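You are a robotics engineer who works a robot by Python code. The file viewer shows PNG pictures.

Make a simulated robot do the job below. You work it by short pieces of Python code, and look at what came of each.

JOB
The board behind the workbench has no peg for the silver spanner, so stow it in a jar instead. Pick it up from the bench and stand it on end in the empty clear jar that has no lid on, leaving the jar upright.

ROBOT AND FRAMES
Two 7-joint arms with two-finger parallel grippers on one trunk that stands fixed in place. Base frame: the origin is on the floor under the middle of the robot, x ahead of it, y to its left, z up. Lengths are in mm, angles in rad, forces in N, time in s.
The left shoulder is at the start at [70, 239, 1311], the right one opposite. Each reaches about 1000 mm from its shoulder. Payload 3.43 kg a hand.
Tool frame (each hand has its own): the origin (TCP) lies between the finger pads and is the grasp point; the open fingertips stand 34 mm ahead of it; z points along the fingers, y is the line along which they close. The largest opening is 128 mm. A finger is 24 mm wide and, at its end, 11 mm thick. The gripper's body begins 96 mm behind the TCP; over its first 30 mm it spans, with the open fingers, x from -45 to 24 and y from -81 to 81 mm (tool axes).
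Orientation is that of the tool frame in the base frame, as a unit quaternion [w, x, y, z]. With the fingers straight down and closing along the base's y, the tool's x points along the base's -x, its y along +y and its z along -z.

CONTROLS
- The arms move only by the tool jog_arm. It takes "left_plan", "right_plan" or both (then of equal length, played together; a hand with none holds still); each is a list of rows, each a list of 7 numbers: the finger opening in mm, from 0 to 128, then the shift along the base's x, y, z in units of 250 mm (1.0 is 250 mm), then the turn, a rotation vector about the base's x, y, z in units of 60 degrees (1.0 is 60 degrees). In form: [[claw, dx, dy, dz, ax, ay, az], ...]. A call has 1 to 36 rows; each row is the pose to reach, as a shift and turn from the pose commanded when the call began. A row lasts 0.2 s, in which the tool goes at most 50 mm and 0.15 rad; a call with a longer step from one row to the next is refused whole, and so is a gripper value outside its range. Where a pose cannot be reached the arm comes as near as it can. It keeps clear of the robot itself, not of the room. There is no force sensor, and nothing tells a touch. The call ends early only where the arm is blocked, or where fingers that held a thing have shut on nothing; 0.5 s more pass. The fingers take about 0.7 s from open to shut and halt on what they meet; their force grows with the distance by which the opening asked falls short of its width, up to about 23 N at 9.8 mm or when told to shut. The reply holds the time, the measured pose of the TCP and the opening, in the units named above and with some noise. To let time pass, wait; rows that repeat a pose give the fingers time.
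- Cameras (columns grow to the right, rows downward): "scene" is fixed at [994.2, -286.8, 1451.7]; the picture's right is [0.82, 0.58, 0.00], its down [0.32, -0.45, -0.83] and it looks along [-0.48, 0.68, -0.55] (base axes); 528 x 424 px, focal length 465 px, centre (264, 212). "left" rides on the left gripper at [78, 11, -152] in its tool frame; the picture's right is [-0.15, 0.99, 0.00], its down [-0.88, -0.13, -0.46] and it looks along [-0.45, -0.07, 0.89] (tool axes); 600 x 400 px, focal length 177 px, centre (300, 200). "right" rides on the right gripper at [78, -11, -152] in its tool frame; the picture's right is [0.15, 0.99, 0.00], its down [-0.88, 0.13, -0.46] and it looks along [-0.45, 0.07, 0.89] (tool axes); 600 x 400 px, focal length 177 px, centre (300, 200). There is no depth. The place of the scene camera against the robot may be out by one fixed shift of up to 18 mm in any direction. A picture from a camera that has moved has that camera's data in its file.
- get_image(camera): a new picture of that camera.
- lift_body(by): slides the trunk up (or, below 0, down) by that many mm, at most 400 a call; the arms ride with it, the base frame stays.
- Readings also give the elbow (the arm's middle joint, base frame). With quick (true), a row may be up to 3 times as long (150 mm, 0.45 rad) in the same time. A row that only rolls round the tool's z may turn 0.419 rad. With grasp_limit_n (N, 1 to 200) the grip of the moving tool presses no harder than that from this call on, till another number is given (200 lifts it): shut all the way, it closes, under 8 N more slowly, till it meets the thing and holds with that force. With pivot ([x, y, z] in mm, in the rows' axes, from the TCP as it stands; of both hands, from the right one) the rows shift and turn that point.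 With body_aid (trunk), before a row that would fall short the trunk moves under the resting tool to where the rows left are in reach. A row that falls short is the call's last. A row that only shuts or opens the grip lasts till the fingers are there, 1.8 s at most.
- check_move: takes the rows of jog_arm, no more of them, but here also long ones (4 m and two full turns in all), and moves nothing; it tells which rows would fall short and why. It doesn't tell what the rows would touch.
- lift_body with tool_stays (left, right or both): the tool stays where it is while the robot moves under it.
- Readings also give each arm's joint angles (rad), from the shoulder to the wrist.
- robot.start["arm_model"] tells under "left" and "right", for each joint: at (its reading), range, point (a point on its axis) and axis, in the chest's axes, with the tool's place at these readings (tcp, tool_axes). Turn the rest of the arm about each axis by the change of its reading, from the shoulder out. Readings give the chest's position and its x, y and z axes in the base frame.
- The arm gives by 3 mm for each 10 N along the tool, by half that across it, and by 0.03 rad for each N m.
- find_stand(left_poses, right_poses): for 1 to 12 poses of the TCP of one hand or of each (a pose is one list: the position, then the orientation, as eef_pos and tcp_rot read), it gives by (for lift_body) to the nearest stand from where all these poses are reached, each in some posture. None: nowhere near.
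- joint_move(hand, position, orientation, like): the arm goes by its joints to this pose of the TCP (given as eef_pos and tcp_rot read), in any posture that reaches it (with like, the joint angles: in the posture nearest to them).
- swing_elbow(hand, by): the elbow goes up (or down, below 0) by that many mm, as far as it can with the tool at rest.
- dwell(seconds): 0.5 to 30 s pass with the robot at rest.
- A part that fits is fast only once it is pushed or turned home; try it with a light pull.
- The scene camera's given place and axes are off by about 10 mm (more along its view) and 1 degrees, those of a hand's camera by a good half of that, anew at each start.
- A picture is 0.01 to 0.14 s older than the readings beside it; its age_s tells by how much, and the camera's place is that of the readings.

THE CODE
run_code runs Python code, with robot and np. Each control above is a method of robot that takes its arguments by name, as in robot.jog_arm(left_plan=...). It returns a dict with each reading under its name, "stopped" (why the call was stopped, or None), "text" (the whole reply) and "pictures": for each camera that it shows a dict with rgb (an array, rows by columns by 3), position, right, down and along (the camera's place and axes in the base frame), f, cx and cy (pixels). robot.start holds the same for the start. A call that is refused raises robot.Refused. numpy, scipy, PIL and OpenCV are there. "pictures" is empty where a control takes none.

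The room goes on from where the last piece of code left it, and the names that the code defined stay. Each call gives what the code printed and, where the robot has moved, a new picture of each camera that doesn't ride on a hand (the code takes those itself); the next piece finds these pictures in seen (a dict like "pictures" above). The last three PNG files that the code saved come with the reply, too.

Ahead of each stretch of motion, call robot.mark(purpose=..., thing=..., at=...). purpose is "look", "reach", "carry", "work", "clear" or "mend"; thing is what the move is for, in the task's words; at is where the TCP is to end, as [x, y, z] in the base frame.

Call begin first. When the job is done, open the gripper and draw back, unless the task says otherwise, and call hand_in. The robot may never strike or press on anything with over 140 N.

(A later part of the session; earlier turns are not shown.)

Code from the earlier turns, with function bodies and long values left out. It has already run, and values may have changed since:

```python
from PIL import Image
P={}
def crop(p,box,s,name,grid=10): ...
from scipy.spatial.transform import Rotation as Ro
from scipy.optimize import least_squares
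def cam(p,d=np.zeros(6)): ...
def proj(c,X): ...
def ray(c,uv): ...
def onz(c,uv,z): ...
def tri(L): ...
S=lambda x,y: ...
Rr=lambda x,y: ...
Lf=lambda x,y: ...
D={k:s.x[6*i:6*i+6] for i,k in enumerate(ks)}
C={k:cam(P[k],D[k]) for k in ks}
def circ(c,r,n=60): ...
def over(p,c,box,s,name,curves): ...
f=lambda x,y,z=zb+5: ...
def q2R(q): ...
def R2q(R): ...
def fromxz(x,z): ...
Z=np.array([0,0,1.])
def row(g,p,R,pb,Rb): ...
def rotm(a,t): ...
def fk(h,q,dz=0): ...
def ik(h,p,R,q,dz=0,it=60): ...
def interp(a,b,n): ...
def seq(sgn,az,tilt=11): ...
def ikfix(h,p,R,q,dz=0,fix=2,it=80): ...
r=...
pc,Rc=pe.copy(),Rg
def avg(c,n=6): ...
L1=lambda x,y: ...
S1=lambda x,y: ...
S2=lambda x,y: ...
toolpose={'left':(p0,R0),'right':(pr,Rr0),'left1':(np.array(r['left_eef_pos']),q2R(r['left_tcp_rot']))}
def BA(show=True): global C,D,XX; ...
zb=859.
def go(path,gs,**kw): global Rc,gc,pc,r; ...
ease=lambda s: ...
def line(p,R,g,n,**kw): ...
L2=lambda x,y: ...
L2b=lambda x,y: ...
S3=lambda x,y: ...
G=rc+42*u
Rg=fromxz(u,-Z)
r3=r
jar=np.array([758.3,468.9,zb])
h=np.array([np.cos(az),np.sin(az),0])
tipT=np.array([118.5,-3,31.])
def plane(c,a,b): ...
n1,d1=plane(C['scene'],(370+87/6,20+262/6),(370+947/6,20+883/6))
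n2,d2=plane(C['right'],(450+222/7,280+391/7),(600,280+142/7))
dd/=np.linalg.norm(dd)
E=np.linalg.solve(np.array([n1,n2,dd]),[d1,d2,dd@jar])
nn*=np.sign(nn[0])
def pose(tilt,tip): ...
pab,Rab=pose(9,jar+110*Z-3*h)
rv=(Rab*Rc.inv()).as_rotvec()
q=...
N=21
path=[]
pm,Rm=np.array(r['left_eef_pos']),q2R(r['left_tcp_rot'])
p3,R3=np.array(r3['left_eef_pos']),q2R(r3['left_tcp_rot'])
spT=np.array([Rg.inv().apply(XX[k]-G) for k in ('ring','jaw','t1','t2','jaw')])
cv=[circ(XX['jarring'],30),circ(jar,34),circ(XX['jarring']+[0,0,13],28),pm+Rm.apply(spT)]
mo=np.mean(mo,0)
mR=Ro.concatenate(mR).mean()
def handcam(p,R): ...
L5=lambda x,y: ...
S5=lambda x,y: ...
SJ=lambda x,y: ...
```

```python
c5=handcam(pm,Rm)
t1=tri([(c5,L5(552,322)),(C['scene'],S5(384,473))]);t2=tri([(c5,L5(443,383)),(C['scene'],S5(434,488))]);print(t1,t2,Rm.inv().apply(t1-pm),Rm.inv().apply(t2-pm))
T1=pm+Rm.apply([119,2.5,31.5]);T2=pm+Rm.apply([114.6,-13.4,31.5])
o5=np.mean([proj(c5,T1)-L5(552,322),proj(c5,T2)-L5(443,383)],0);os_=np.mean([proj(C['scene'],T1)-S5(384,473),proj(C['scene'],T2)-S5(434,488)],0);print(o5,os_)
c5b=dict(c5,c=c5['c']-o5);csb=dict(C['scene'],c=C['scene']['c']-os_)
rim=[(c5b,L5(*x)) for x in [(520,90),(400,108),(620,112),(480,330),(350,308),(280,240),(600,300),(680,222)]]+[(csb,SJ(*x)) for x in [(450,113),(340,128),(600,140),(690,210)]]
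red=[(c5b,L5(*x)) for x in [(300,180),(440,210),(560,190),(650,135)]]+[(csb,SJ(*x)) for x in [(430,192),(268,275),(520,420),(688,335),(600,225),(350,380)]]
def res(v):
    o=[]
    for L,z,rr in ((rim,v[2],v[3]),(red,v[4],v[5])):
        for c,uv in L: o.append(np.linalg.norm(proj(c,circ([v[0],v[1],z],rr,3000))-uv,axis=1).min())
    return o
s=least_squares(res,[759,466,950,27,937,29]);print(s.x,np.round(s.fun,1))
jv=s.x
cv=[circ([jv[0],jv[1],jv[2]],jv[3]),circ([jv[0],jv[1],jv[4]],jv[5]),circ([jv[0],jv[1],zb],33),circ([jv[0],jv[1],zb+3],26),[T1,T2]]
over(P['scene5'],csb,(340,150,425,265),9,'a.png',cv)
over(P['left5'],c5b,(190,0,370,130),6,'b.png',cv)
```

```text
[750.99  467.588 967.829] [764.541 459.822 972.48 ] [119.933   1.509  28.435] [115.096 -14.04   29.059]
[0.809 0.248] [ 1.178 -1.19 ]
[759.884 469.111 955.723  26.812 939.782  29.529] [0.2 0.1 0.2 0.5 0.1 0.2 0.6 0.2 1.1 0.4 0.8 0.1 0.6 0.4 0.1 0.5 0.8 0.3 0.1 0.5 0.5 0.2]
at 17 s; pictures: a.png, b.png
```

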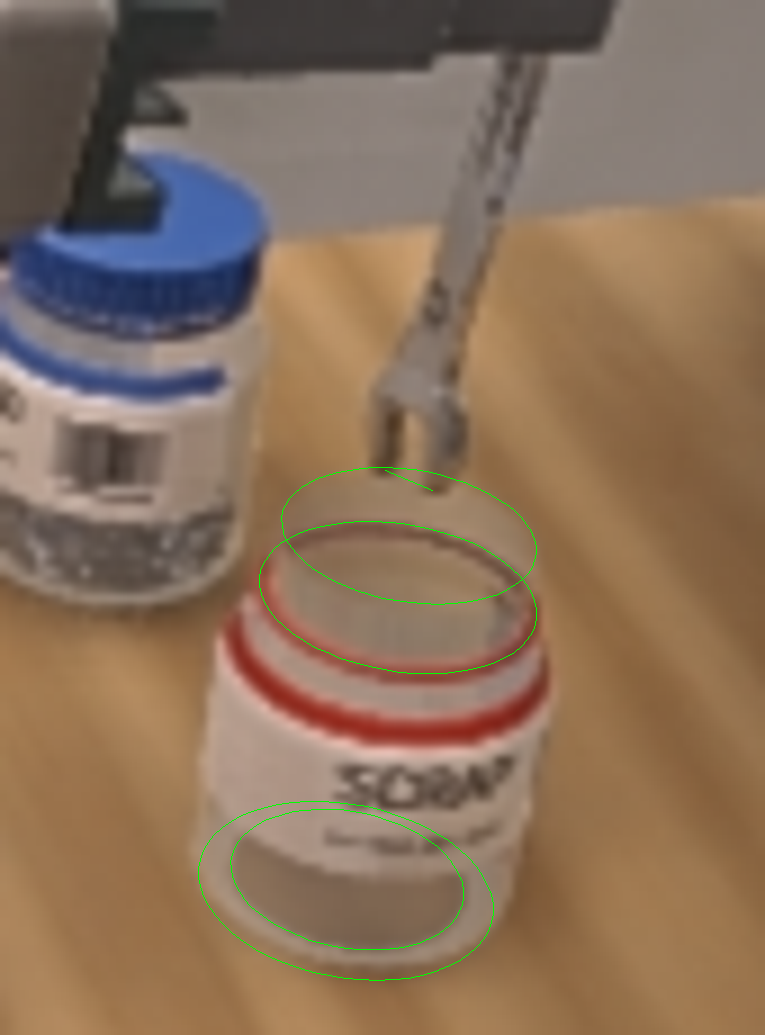

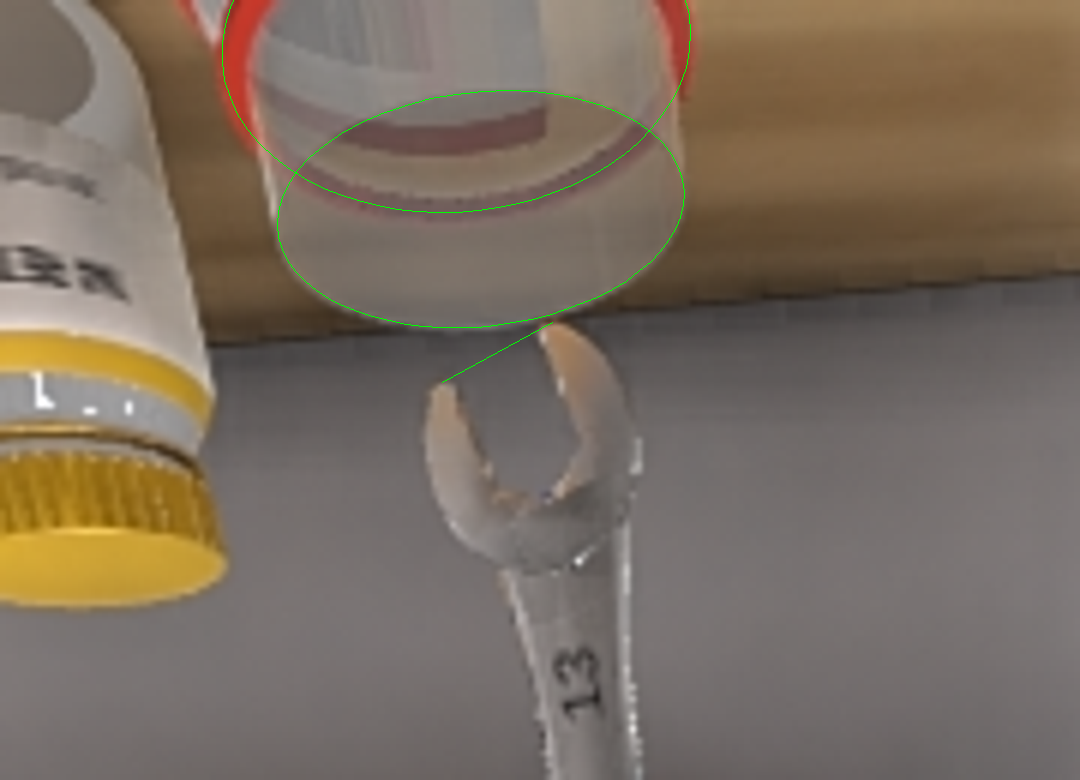

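```python
jar=np.array([jv[0],jv[1],0]);tipT=np.array([119,-2,31.])
pin,Rin=pose(12,jar+864*Z-1.5*h);print(pin)
robot.mark(purpose='carry',thing='silver spanner',at=[float(v) for v in pin])
ss=[.04,.12,.24,.39,.55,.70,.82,.91,.96,.99,1]
rv=(Rin*Rc.inv()).as_rotvec();path=[(pc+(pin-pc)*s,Ro.from_rotvec(rv*s)*Rc) for s in ss]
ck=robot.check_move(left_plan=[row(0,p,R,pc,Rc) for p,R in path])['text'];print(ck)
if 'every row' in ck:
    go(path,[0]*len(ss));r6=r
    P['left6']=avg('left');P['scene6']=avg('scene')
    p6,R6=np.array(r['left_eef_pos']),q2R(r['left_tcp_rot']);c6=handcam(p6,R6);c6['c']=c6['c']-o5
    cv=[circ([jv[0],jv[1],jv[2]],jv[3]),circ([jv[0],jv[1],862],26)]
    crop(P['scene6'],(340,150,425,265),9,'a.png')
    over(P['left6'],c6,(200,0,370,200),5,'b.png',cv)
    crop(P['left6'],(220,30,380,265),4,'c.png',20)
```

```text
[754.184 464.458 986.845]
every row is in reach
None 19.0 [752.6, 463.8, 989.2] [0.559, -0.357, 0.689, 0.292] 12.2 [1.576, 0.508, -2.445, 1.475, -2.665, 1.604, -0.668] aim [754.184 464.458 986.845] [-0.558  0.359 -0.689 -0.291]
left [0. 0. 0.] dict_keys(['stopped', 'text', 'taken', 'pictures'])
scene [0. 0. 0.] dict_keys(['stopped', 'text', 'taken', 'pictures'])
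at 19 s; pictures: scene, a.png, b.png, c.png
```

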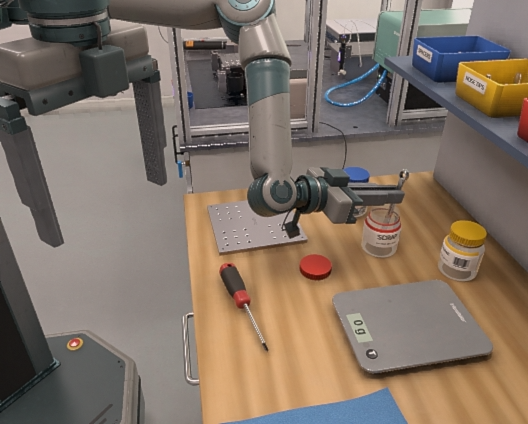

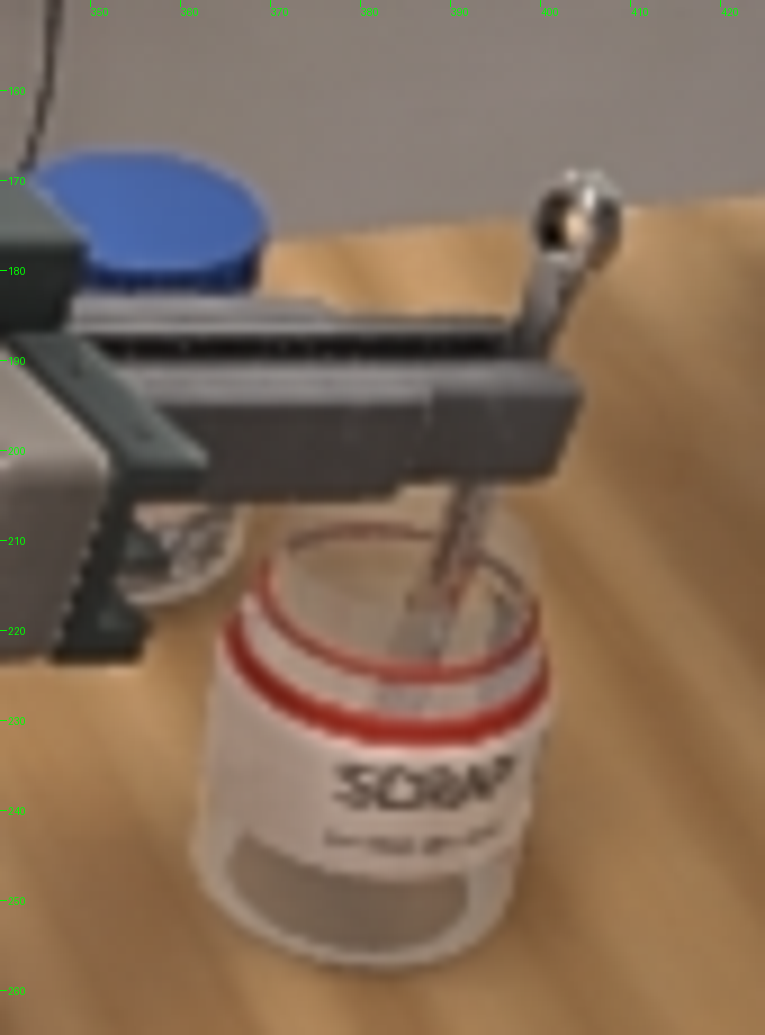

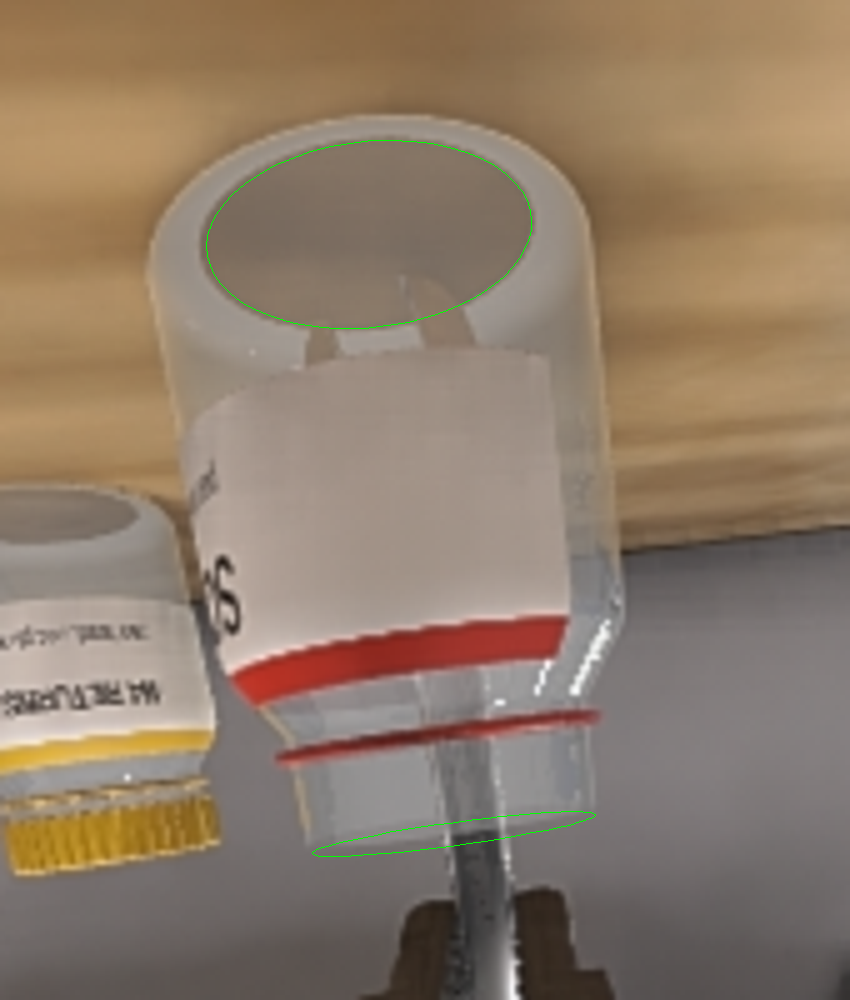

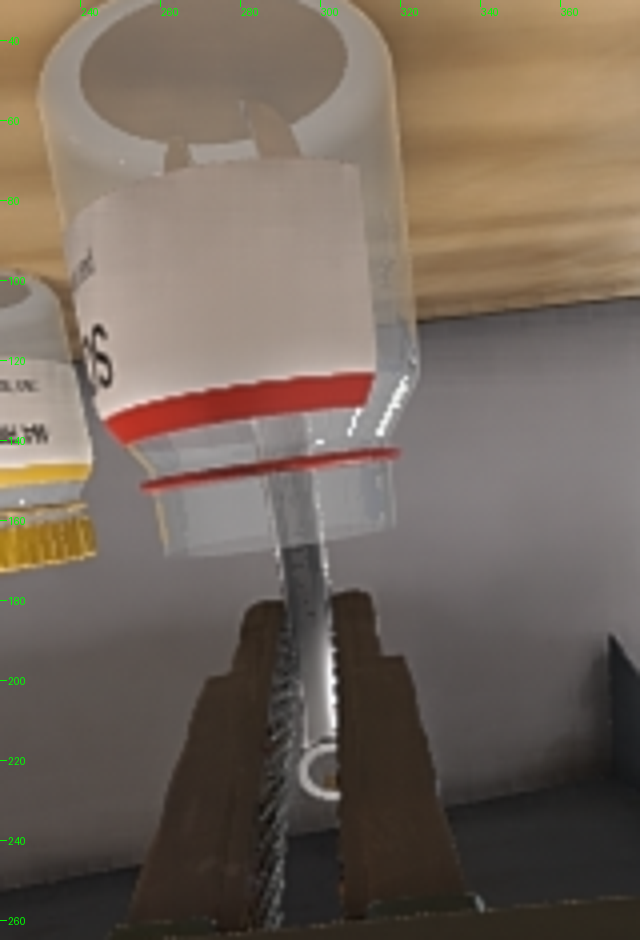

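```python
def strip(keys,box,s,name):
    ims=[]
    for k in keys:
        a=P[k]['rgb'][box[1]:box[3],box[0]:box[2]].astype(float);lo,hi=np.percentile(a,[1,99],axis=(0,1));a=np.clip((a-lo)/(hi-lo),0,1)*255
        ims.append(np.array(Image.fromarray(a.astype(np.uint8)).resize(((box[2]-box[0])*s,(box[3]-box[1])*s),Image.BICUBIC)))
    Image.fromarray(np.hstack(ims)).save(name)
strip(['left4','left5','left6'],(255,45,300,75),10,'a.png')
strip(['left4','left5','left6'],(285,205,315,235),12,'b.png')
print(p6+R6.apply([119,2.5,31.5]),p6+R6.apply([119.9,1.5,28.5]),P['left6']['position'],p6+R6.apply([78,11,-152]))
```

```text
[753.965 470.791 866.282] [752.99  467.663 866.011] [648.2 335.1 944. ] [648.829 335.372 943.959]
at 19 s; pictures: a.png, b.png
```

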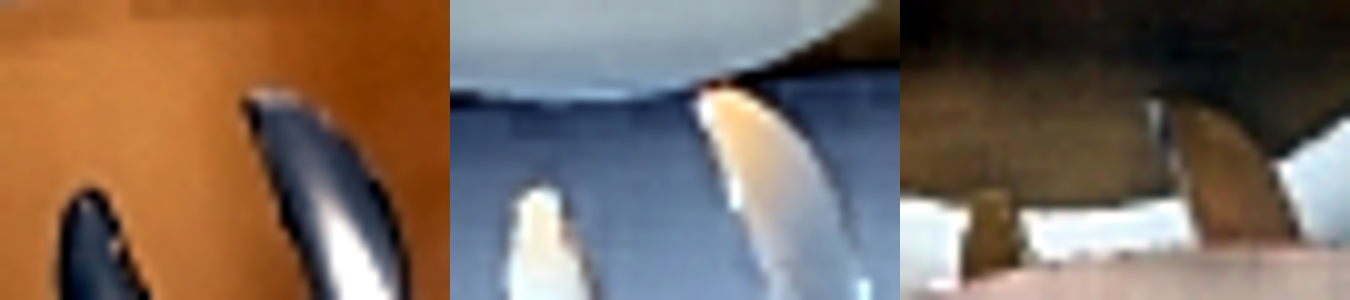

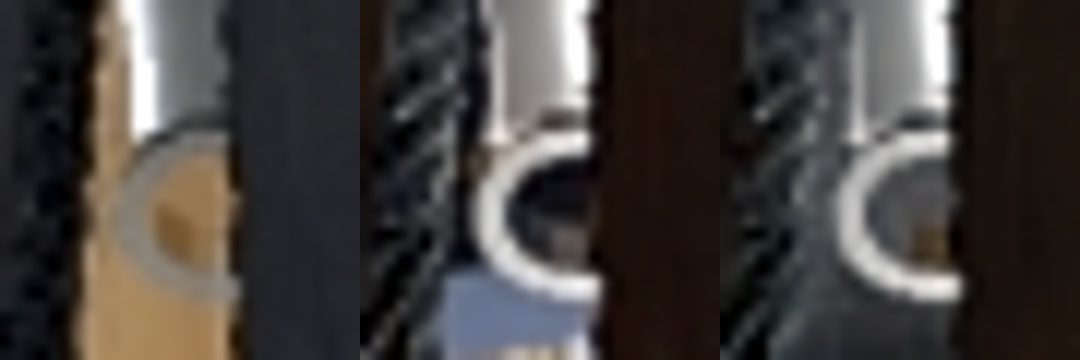

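```python
pf=pc-3*Z+1.5*h
robot.mark(purpose='carry',thing='silver spanner',at=[float(v) for v in pf])
go([(pc+(pf-pc)*.6,Rc),(pf,Rc)],[0,0])
P['left7']=avg('left',3)
pout=pf-110*h+60*Z
robot.mark(purpose='clear',thing='silver spanner',at=[float(v) for v in pout])
go([(pf,Rc)]*3,[17,32,70])
P['left8']=avg('left',3);P['scene8']=avg('scene',3)
strip(['left5','left6','left7'],(255,45,300,75),10,'c.png')
crop(P['scene8'],(340,150,425,265),9,'a.png')
crop(P['left8'],(200,10,390,265),4,'b.png',20)
```

```text
None 19.7 [755.3, 466.8, 988.9] [0.56, -0.357, 0.688, 0.292] 12.2 [1.571, 0.506, -2.445, 1.461, -2.669, 1.599, -0.67] aim [755.044 465.687 983.845] [-0.558  0.359 -0.689 -0.291]
left [0. 0. 0.] dict_keys(['stopped', 'text', 'taken', 'pictures'])
None 21.1 [755.3, 465.9, 984.3] [0.557, -0.359, 0.691, 0.29] 70.2 [1.569, 0.508, -2.442, 1.464, -2.663, 1.592, -0.668] aim [755.044 465.687 983.845] [-0.558  0.359 -0.689 -0.291]
left [0. 0. 0.] dict_keys(['stopped', 'text', 'taken', 'pictures'])
scene [0. 0. 0.] dict_keys(['stopped', 'text', 'taken', 'pictures'])
at 21 s; pictures: scene, c.png, a.png, b.png
```

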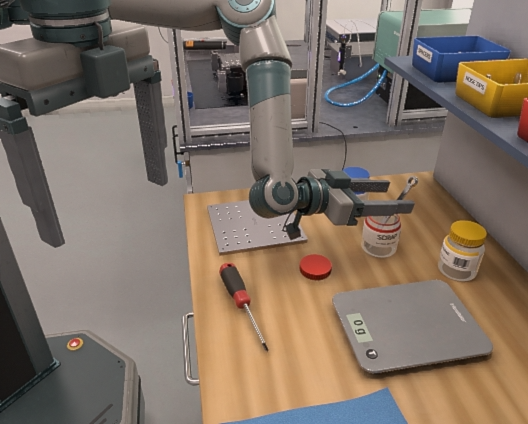

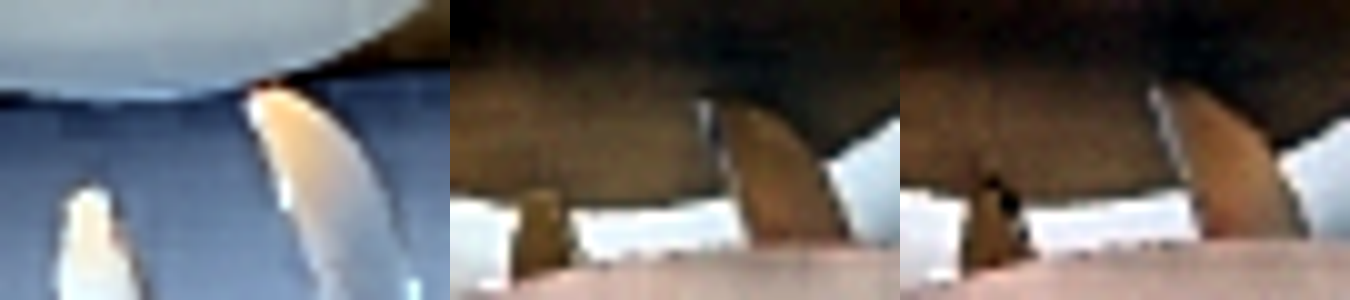

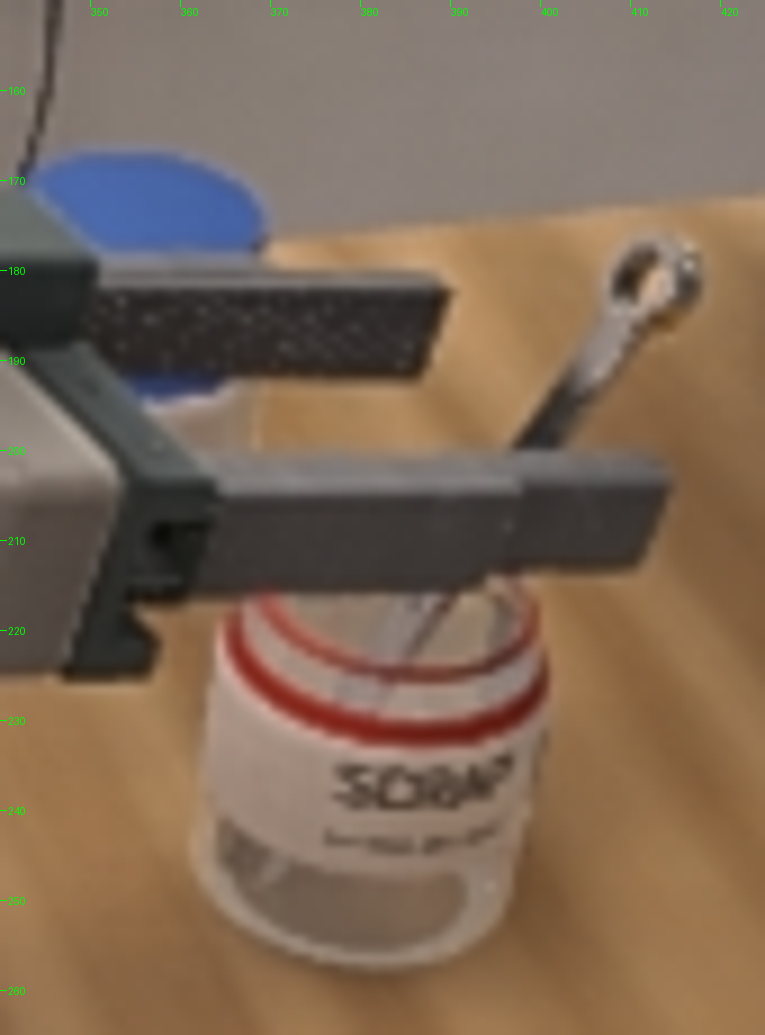

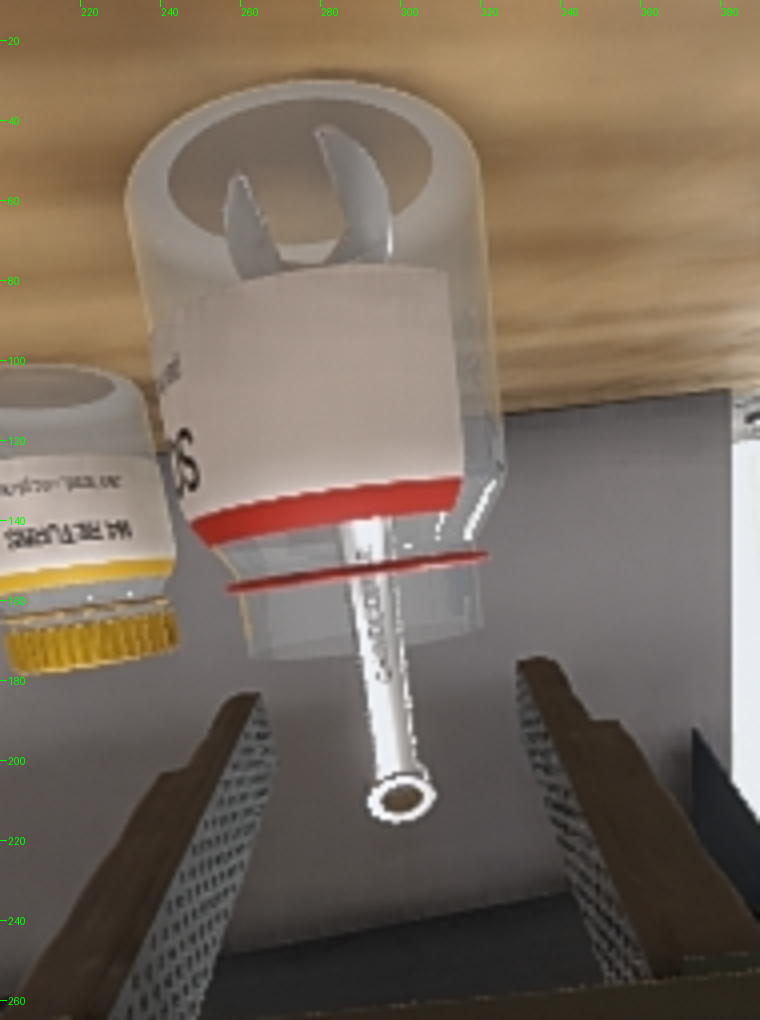

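```python
ck=robot.check_move(left_plan=[row(70,pout,Rc,pc,Rc)])['text'];print(ck)
if 'every row' in ck:
    line(pout,Rc,100,6)
    P['left9']=avg('left',3);P['scene9']=avg('scene',3);P['right9']=avg('right',3)
    crop(P['scene9'],(340,150,425,265),9,'a.png')
    crop(P['left9'],(190,10,370,190),5,'b.png',20)
    d=np.abs(P['scene9']['rgb'].astype(int)-P['scene']['rgb']).clip(0,80)*3
    Image.fromarray(d.astype(np.uint8)).resize((1056,848)).save('c.png')
    c8=handcam(np.array([755.3,465.9,984.3]),q2R([0.557,-0.359,0.691,0.29]));c8['c']=c8['c']-o5
    rg_=tri([(c8,(200+402/4,10+797/4)),(csb,S5(657,283))]);ft=onz(c8,(200+322/4,10+127/4),866);v=rg_-ft
    print(rg_,ft,np.linalg.norm(v),np.degrees(np.arccos(v[2]/np.linalg.norm(v))))
```

```text
every row is in reach
None 22.8 [694.3, 376.6, 1045.0] [0.557, -0.361, 0.689, 0.29] 100.2 [1.667, 0.466, -2.379, 1.78, -2.559, 1.888, -0.613] aim [ 691.951  375.58  1043.845] [-0.558  0.359 -0.689 -0.291]
left [0. 0. 0.] dict_keys(['stopped', 'text', 'taken', 'pictures'])
scene [0. 0. 0.] dict_keys(['stopped', 'text', 'taken', 'pictures'])
right [0. 0. 0.] dict_keys(['stopped', 'text', 'taken', 'pictures'])
[ 789.89   510.403 1009.251] [740.85  452.237 866.   ] 162.20086578454263 27.972564588792952
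at 23 s; pictures: scene, a.png, b.png, c.png
```

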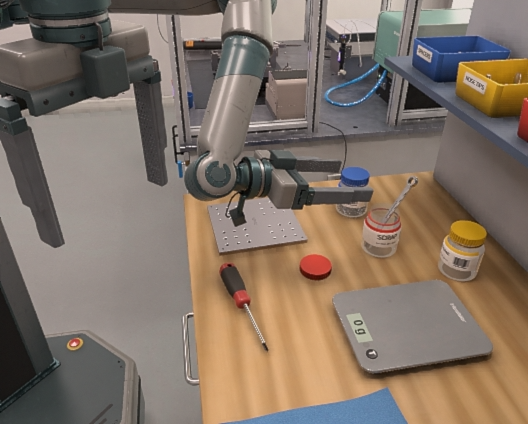

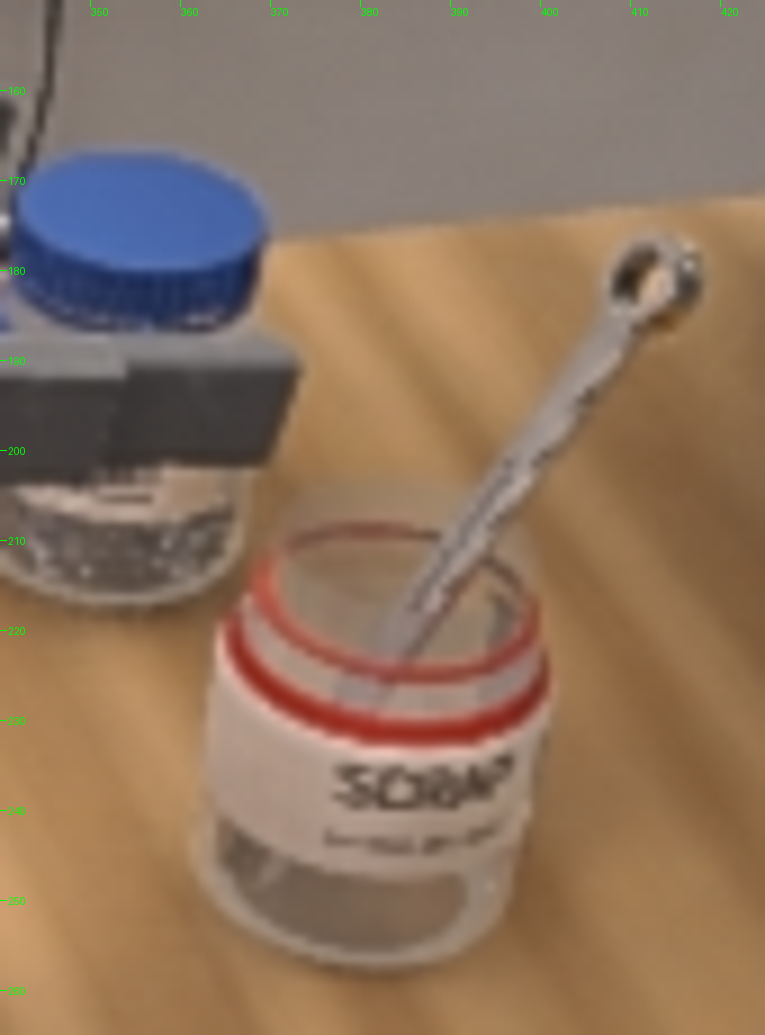

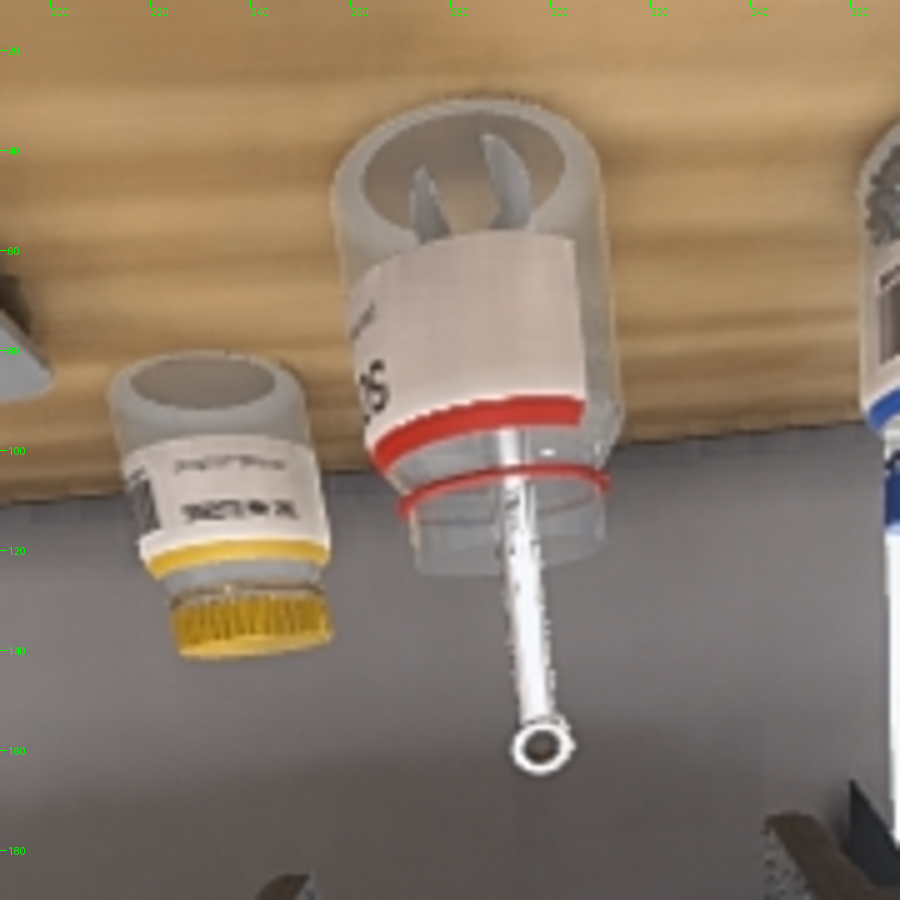

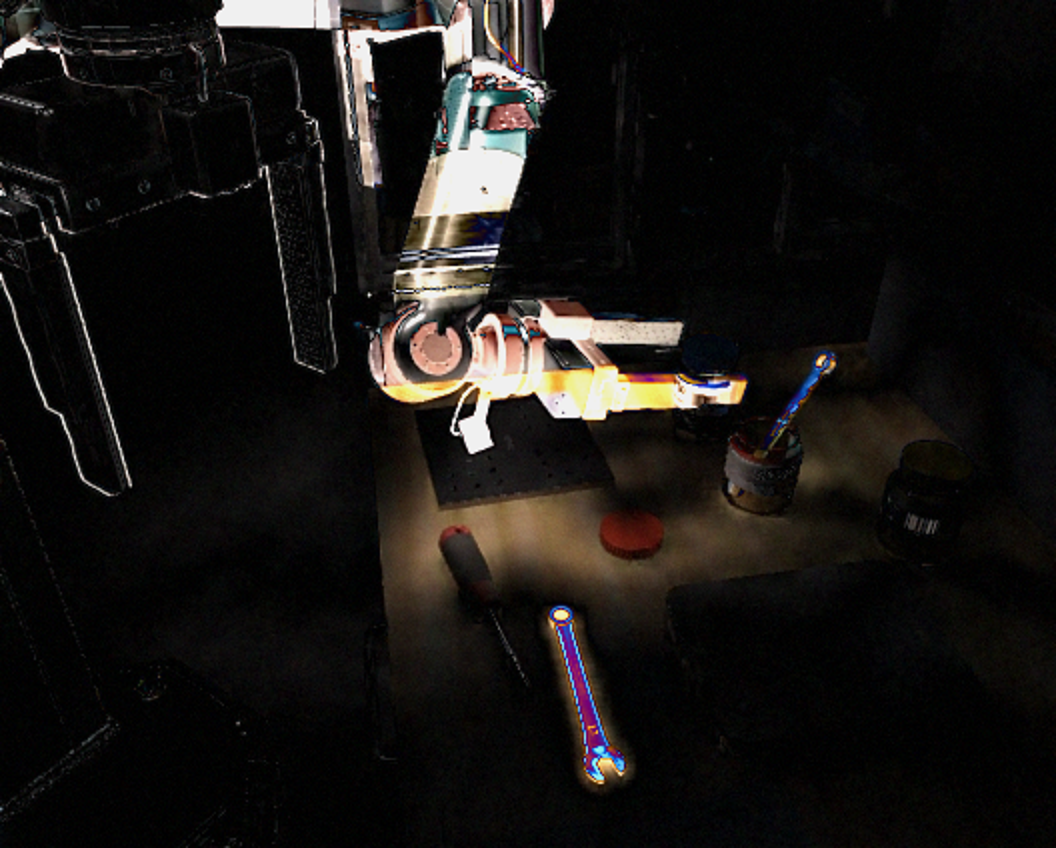

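Request:
hand_in()

```text
Handed in.
```

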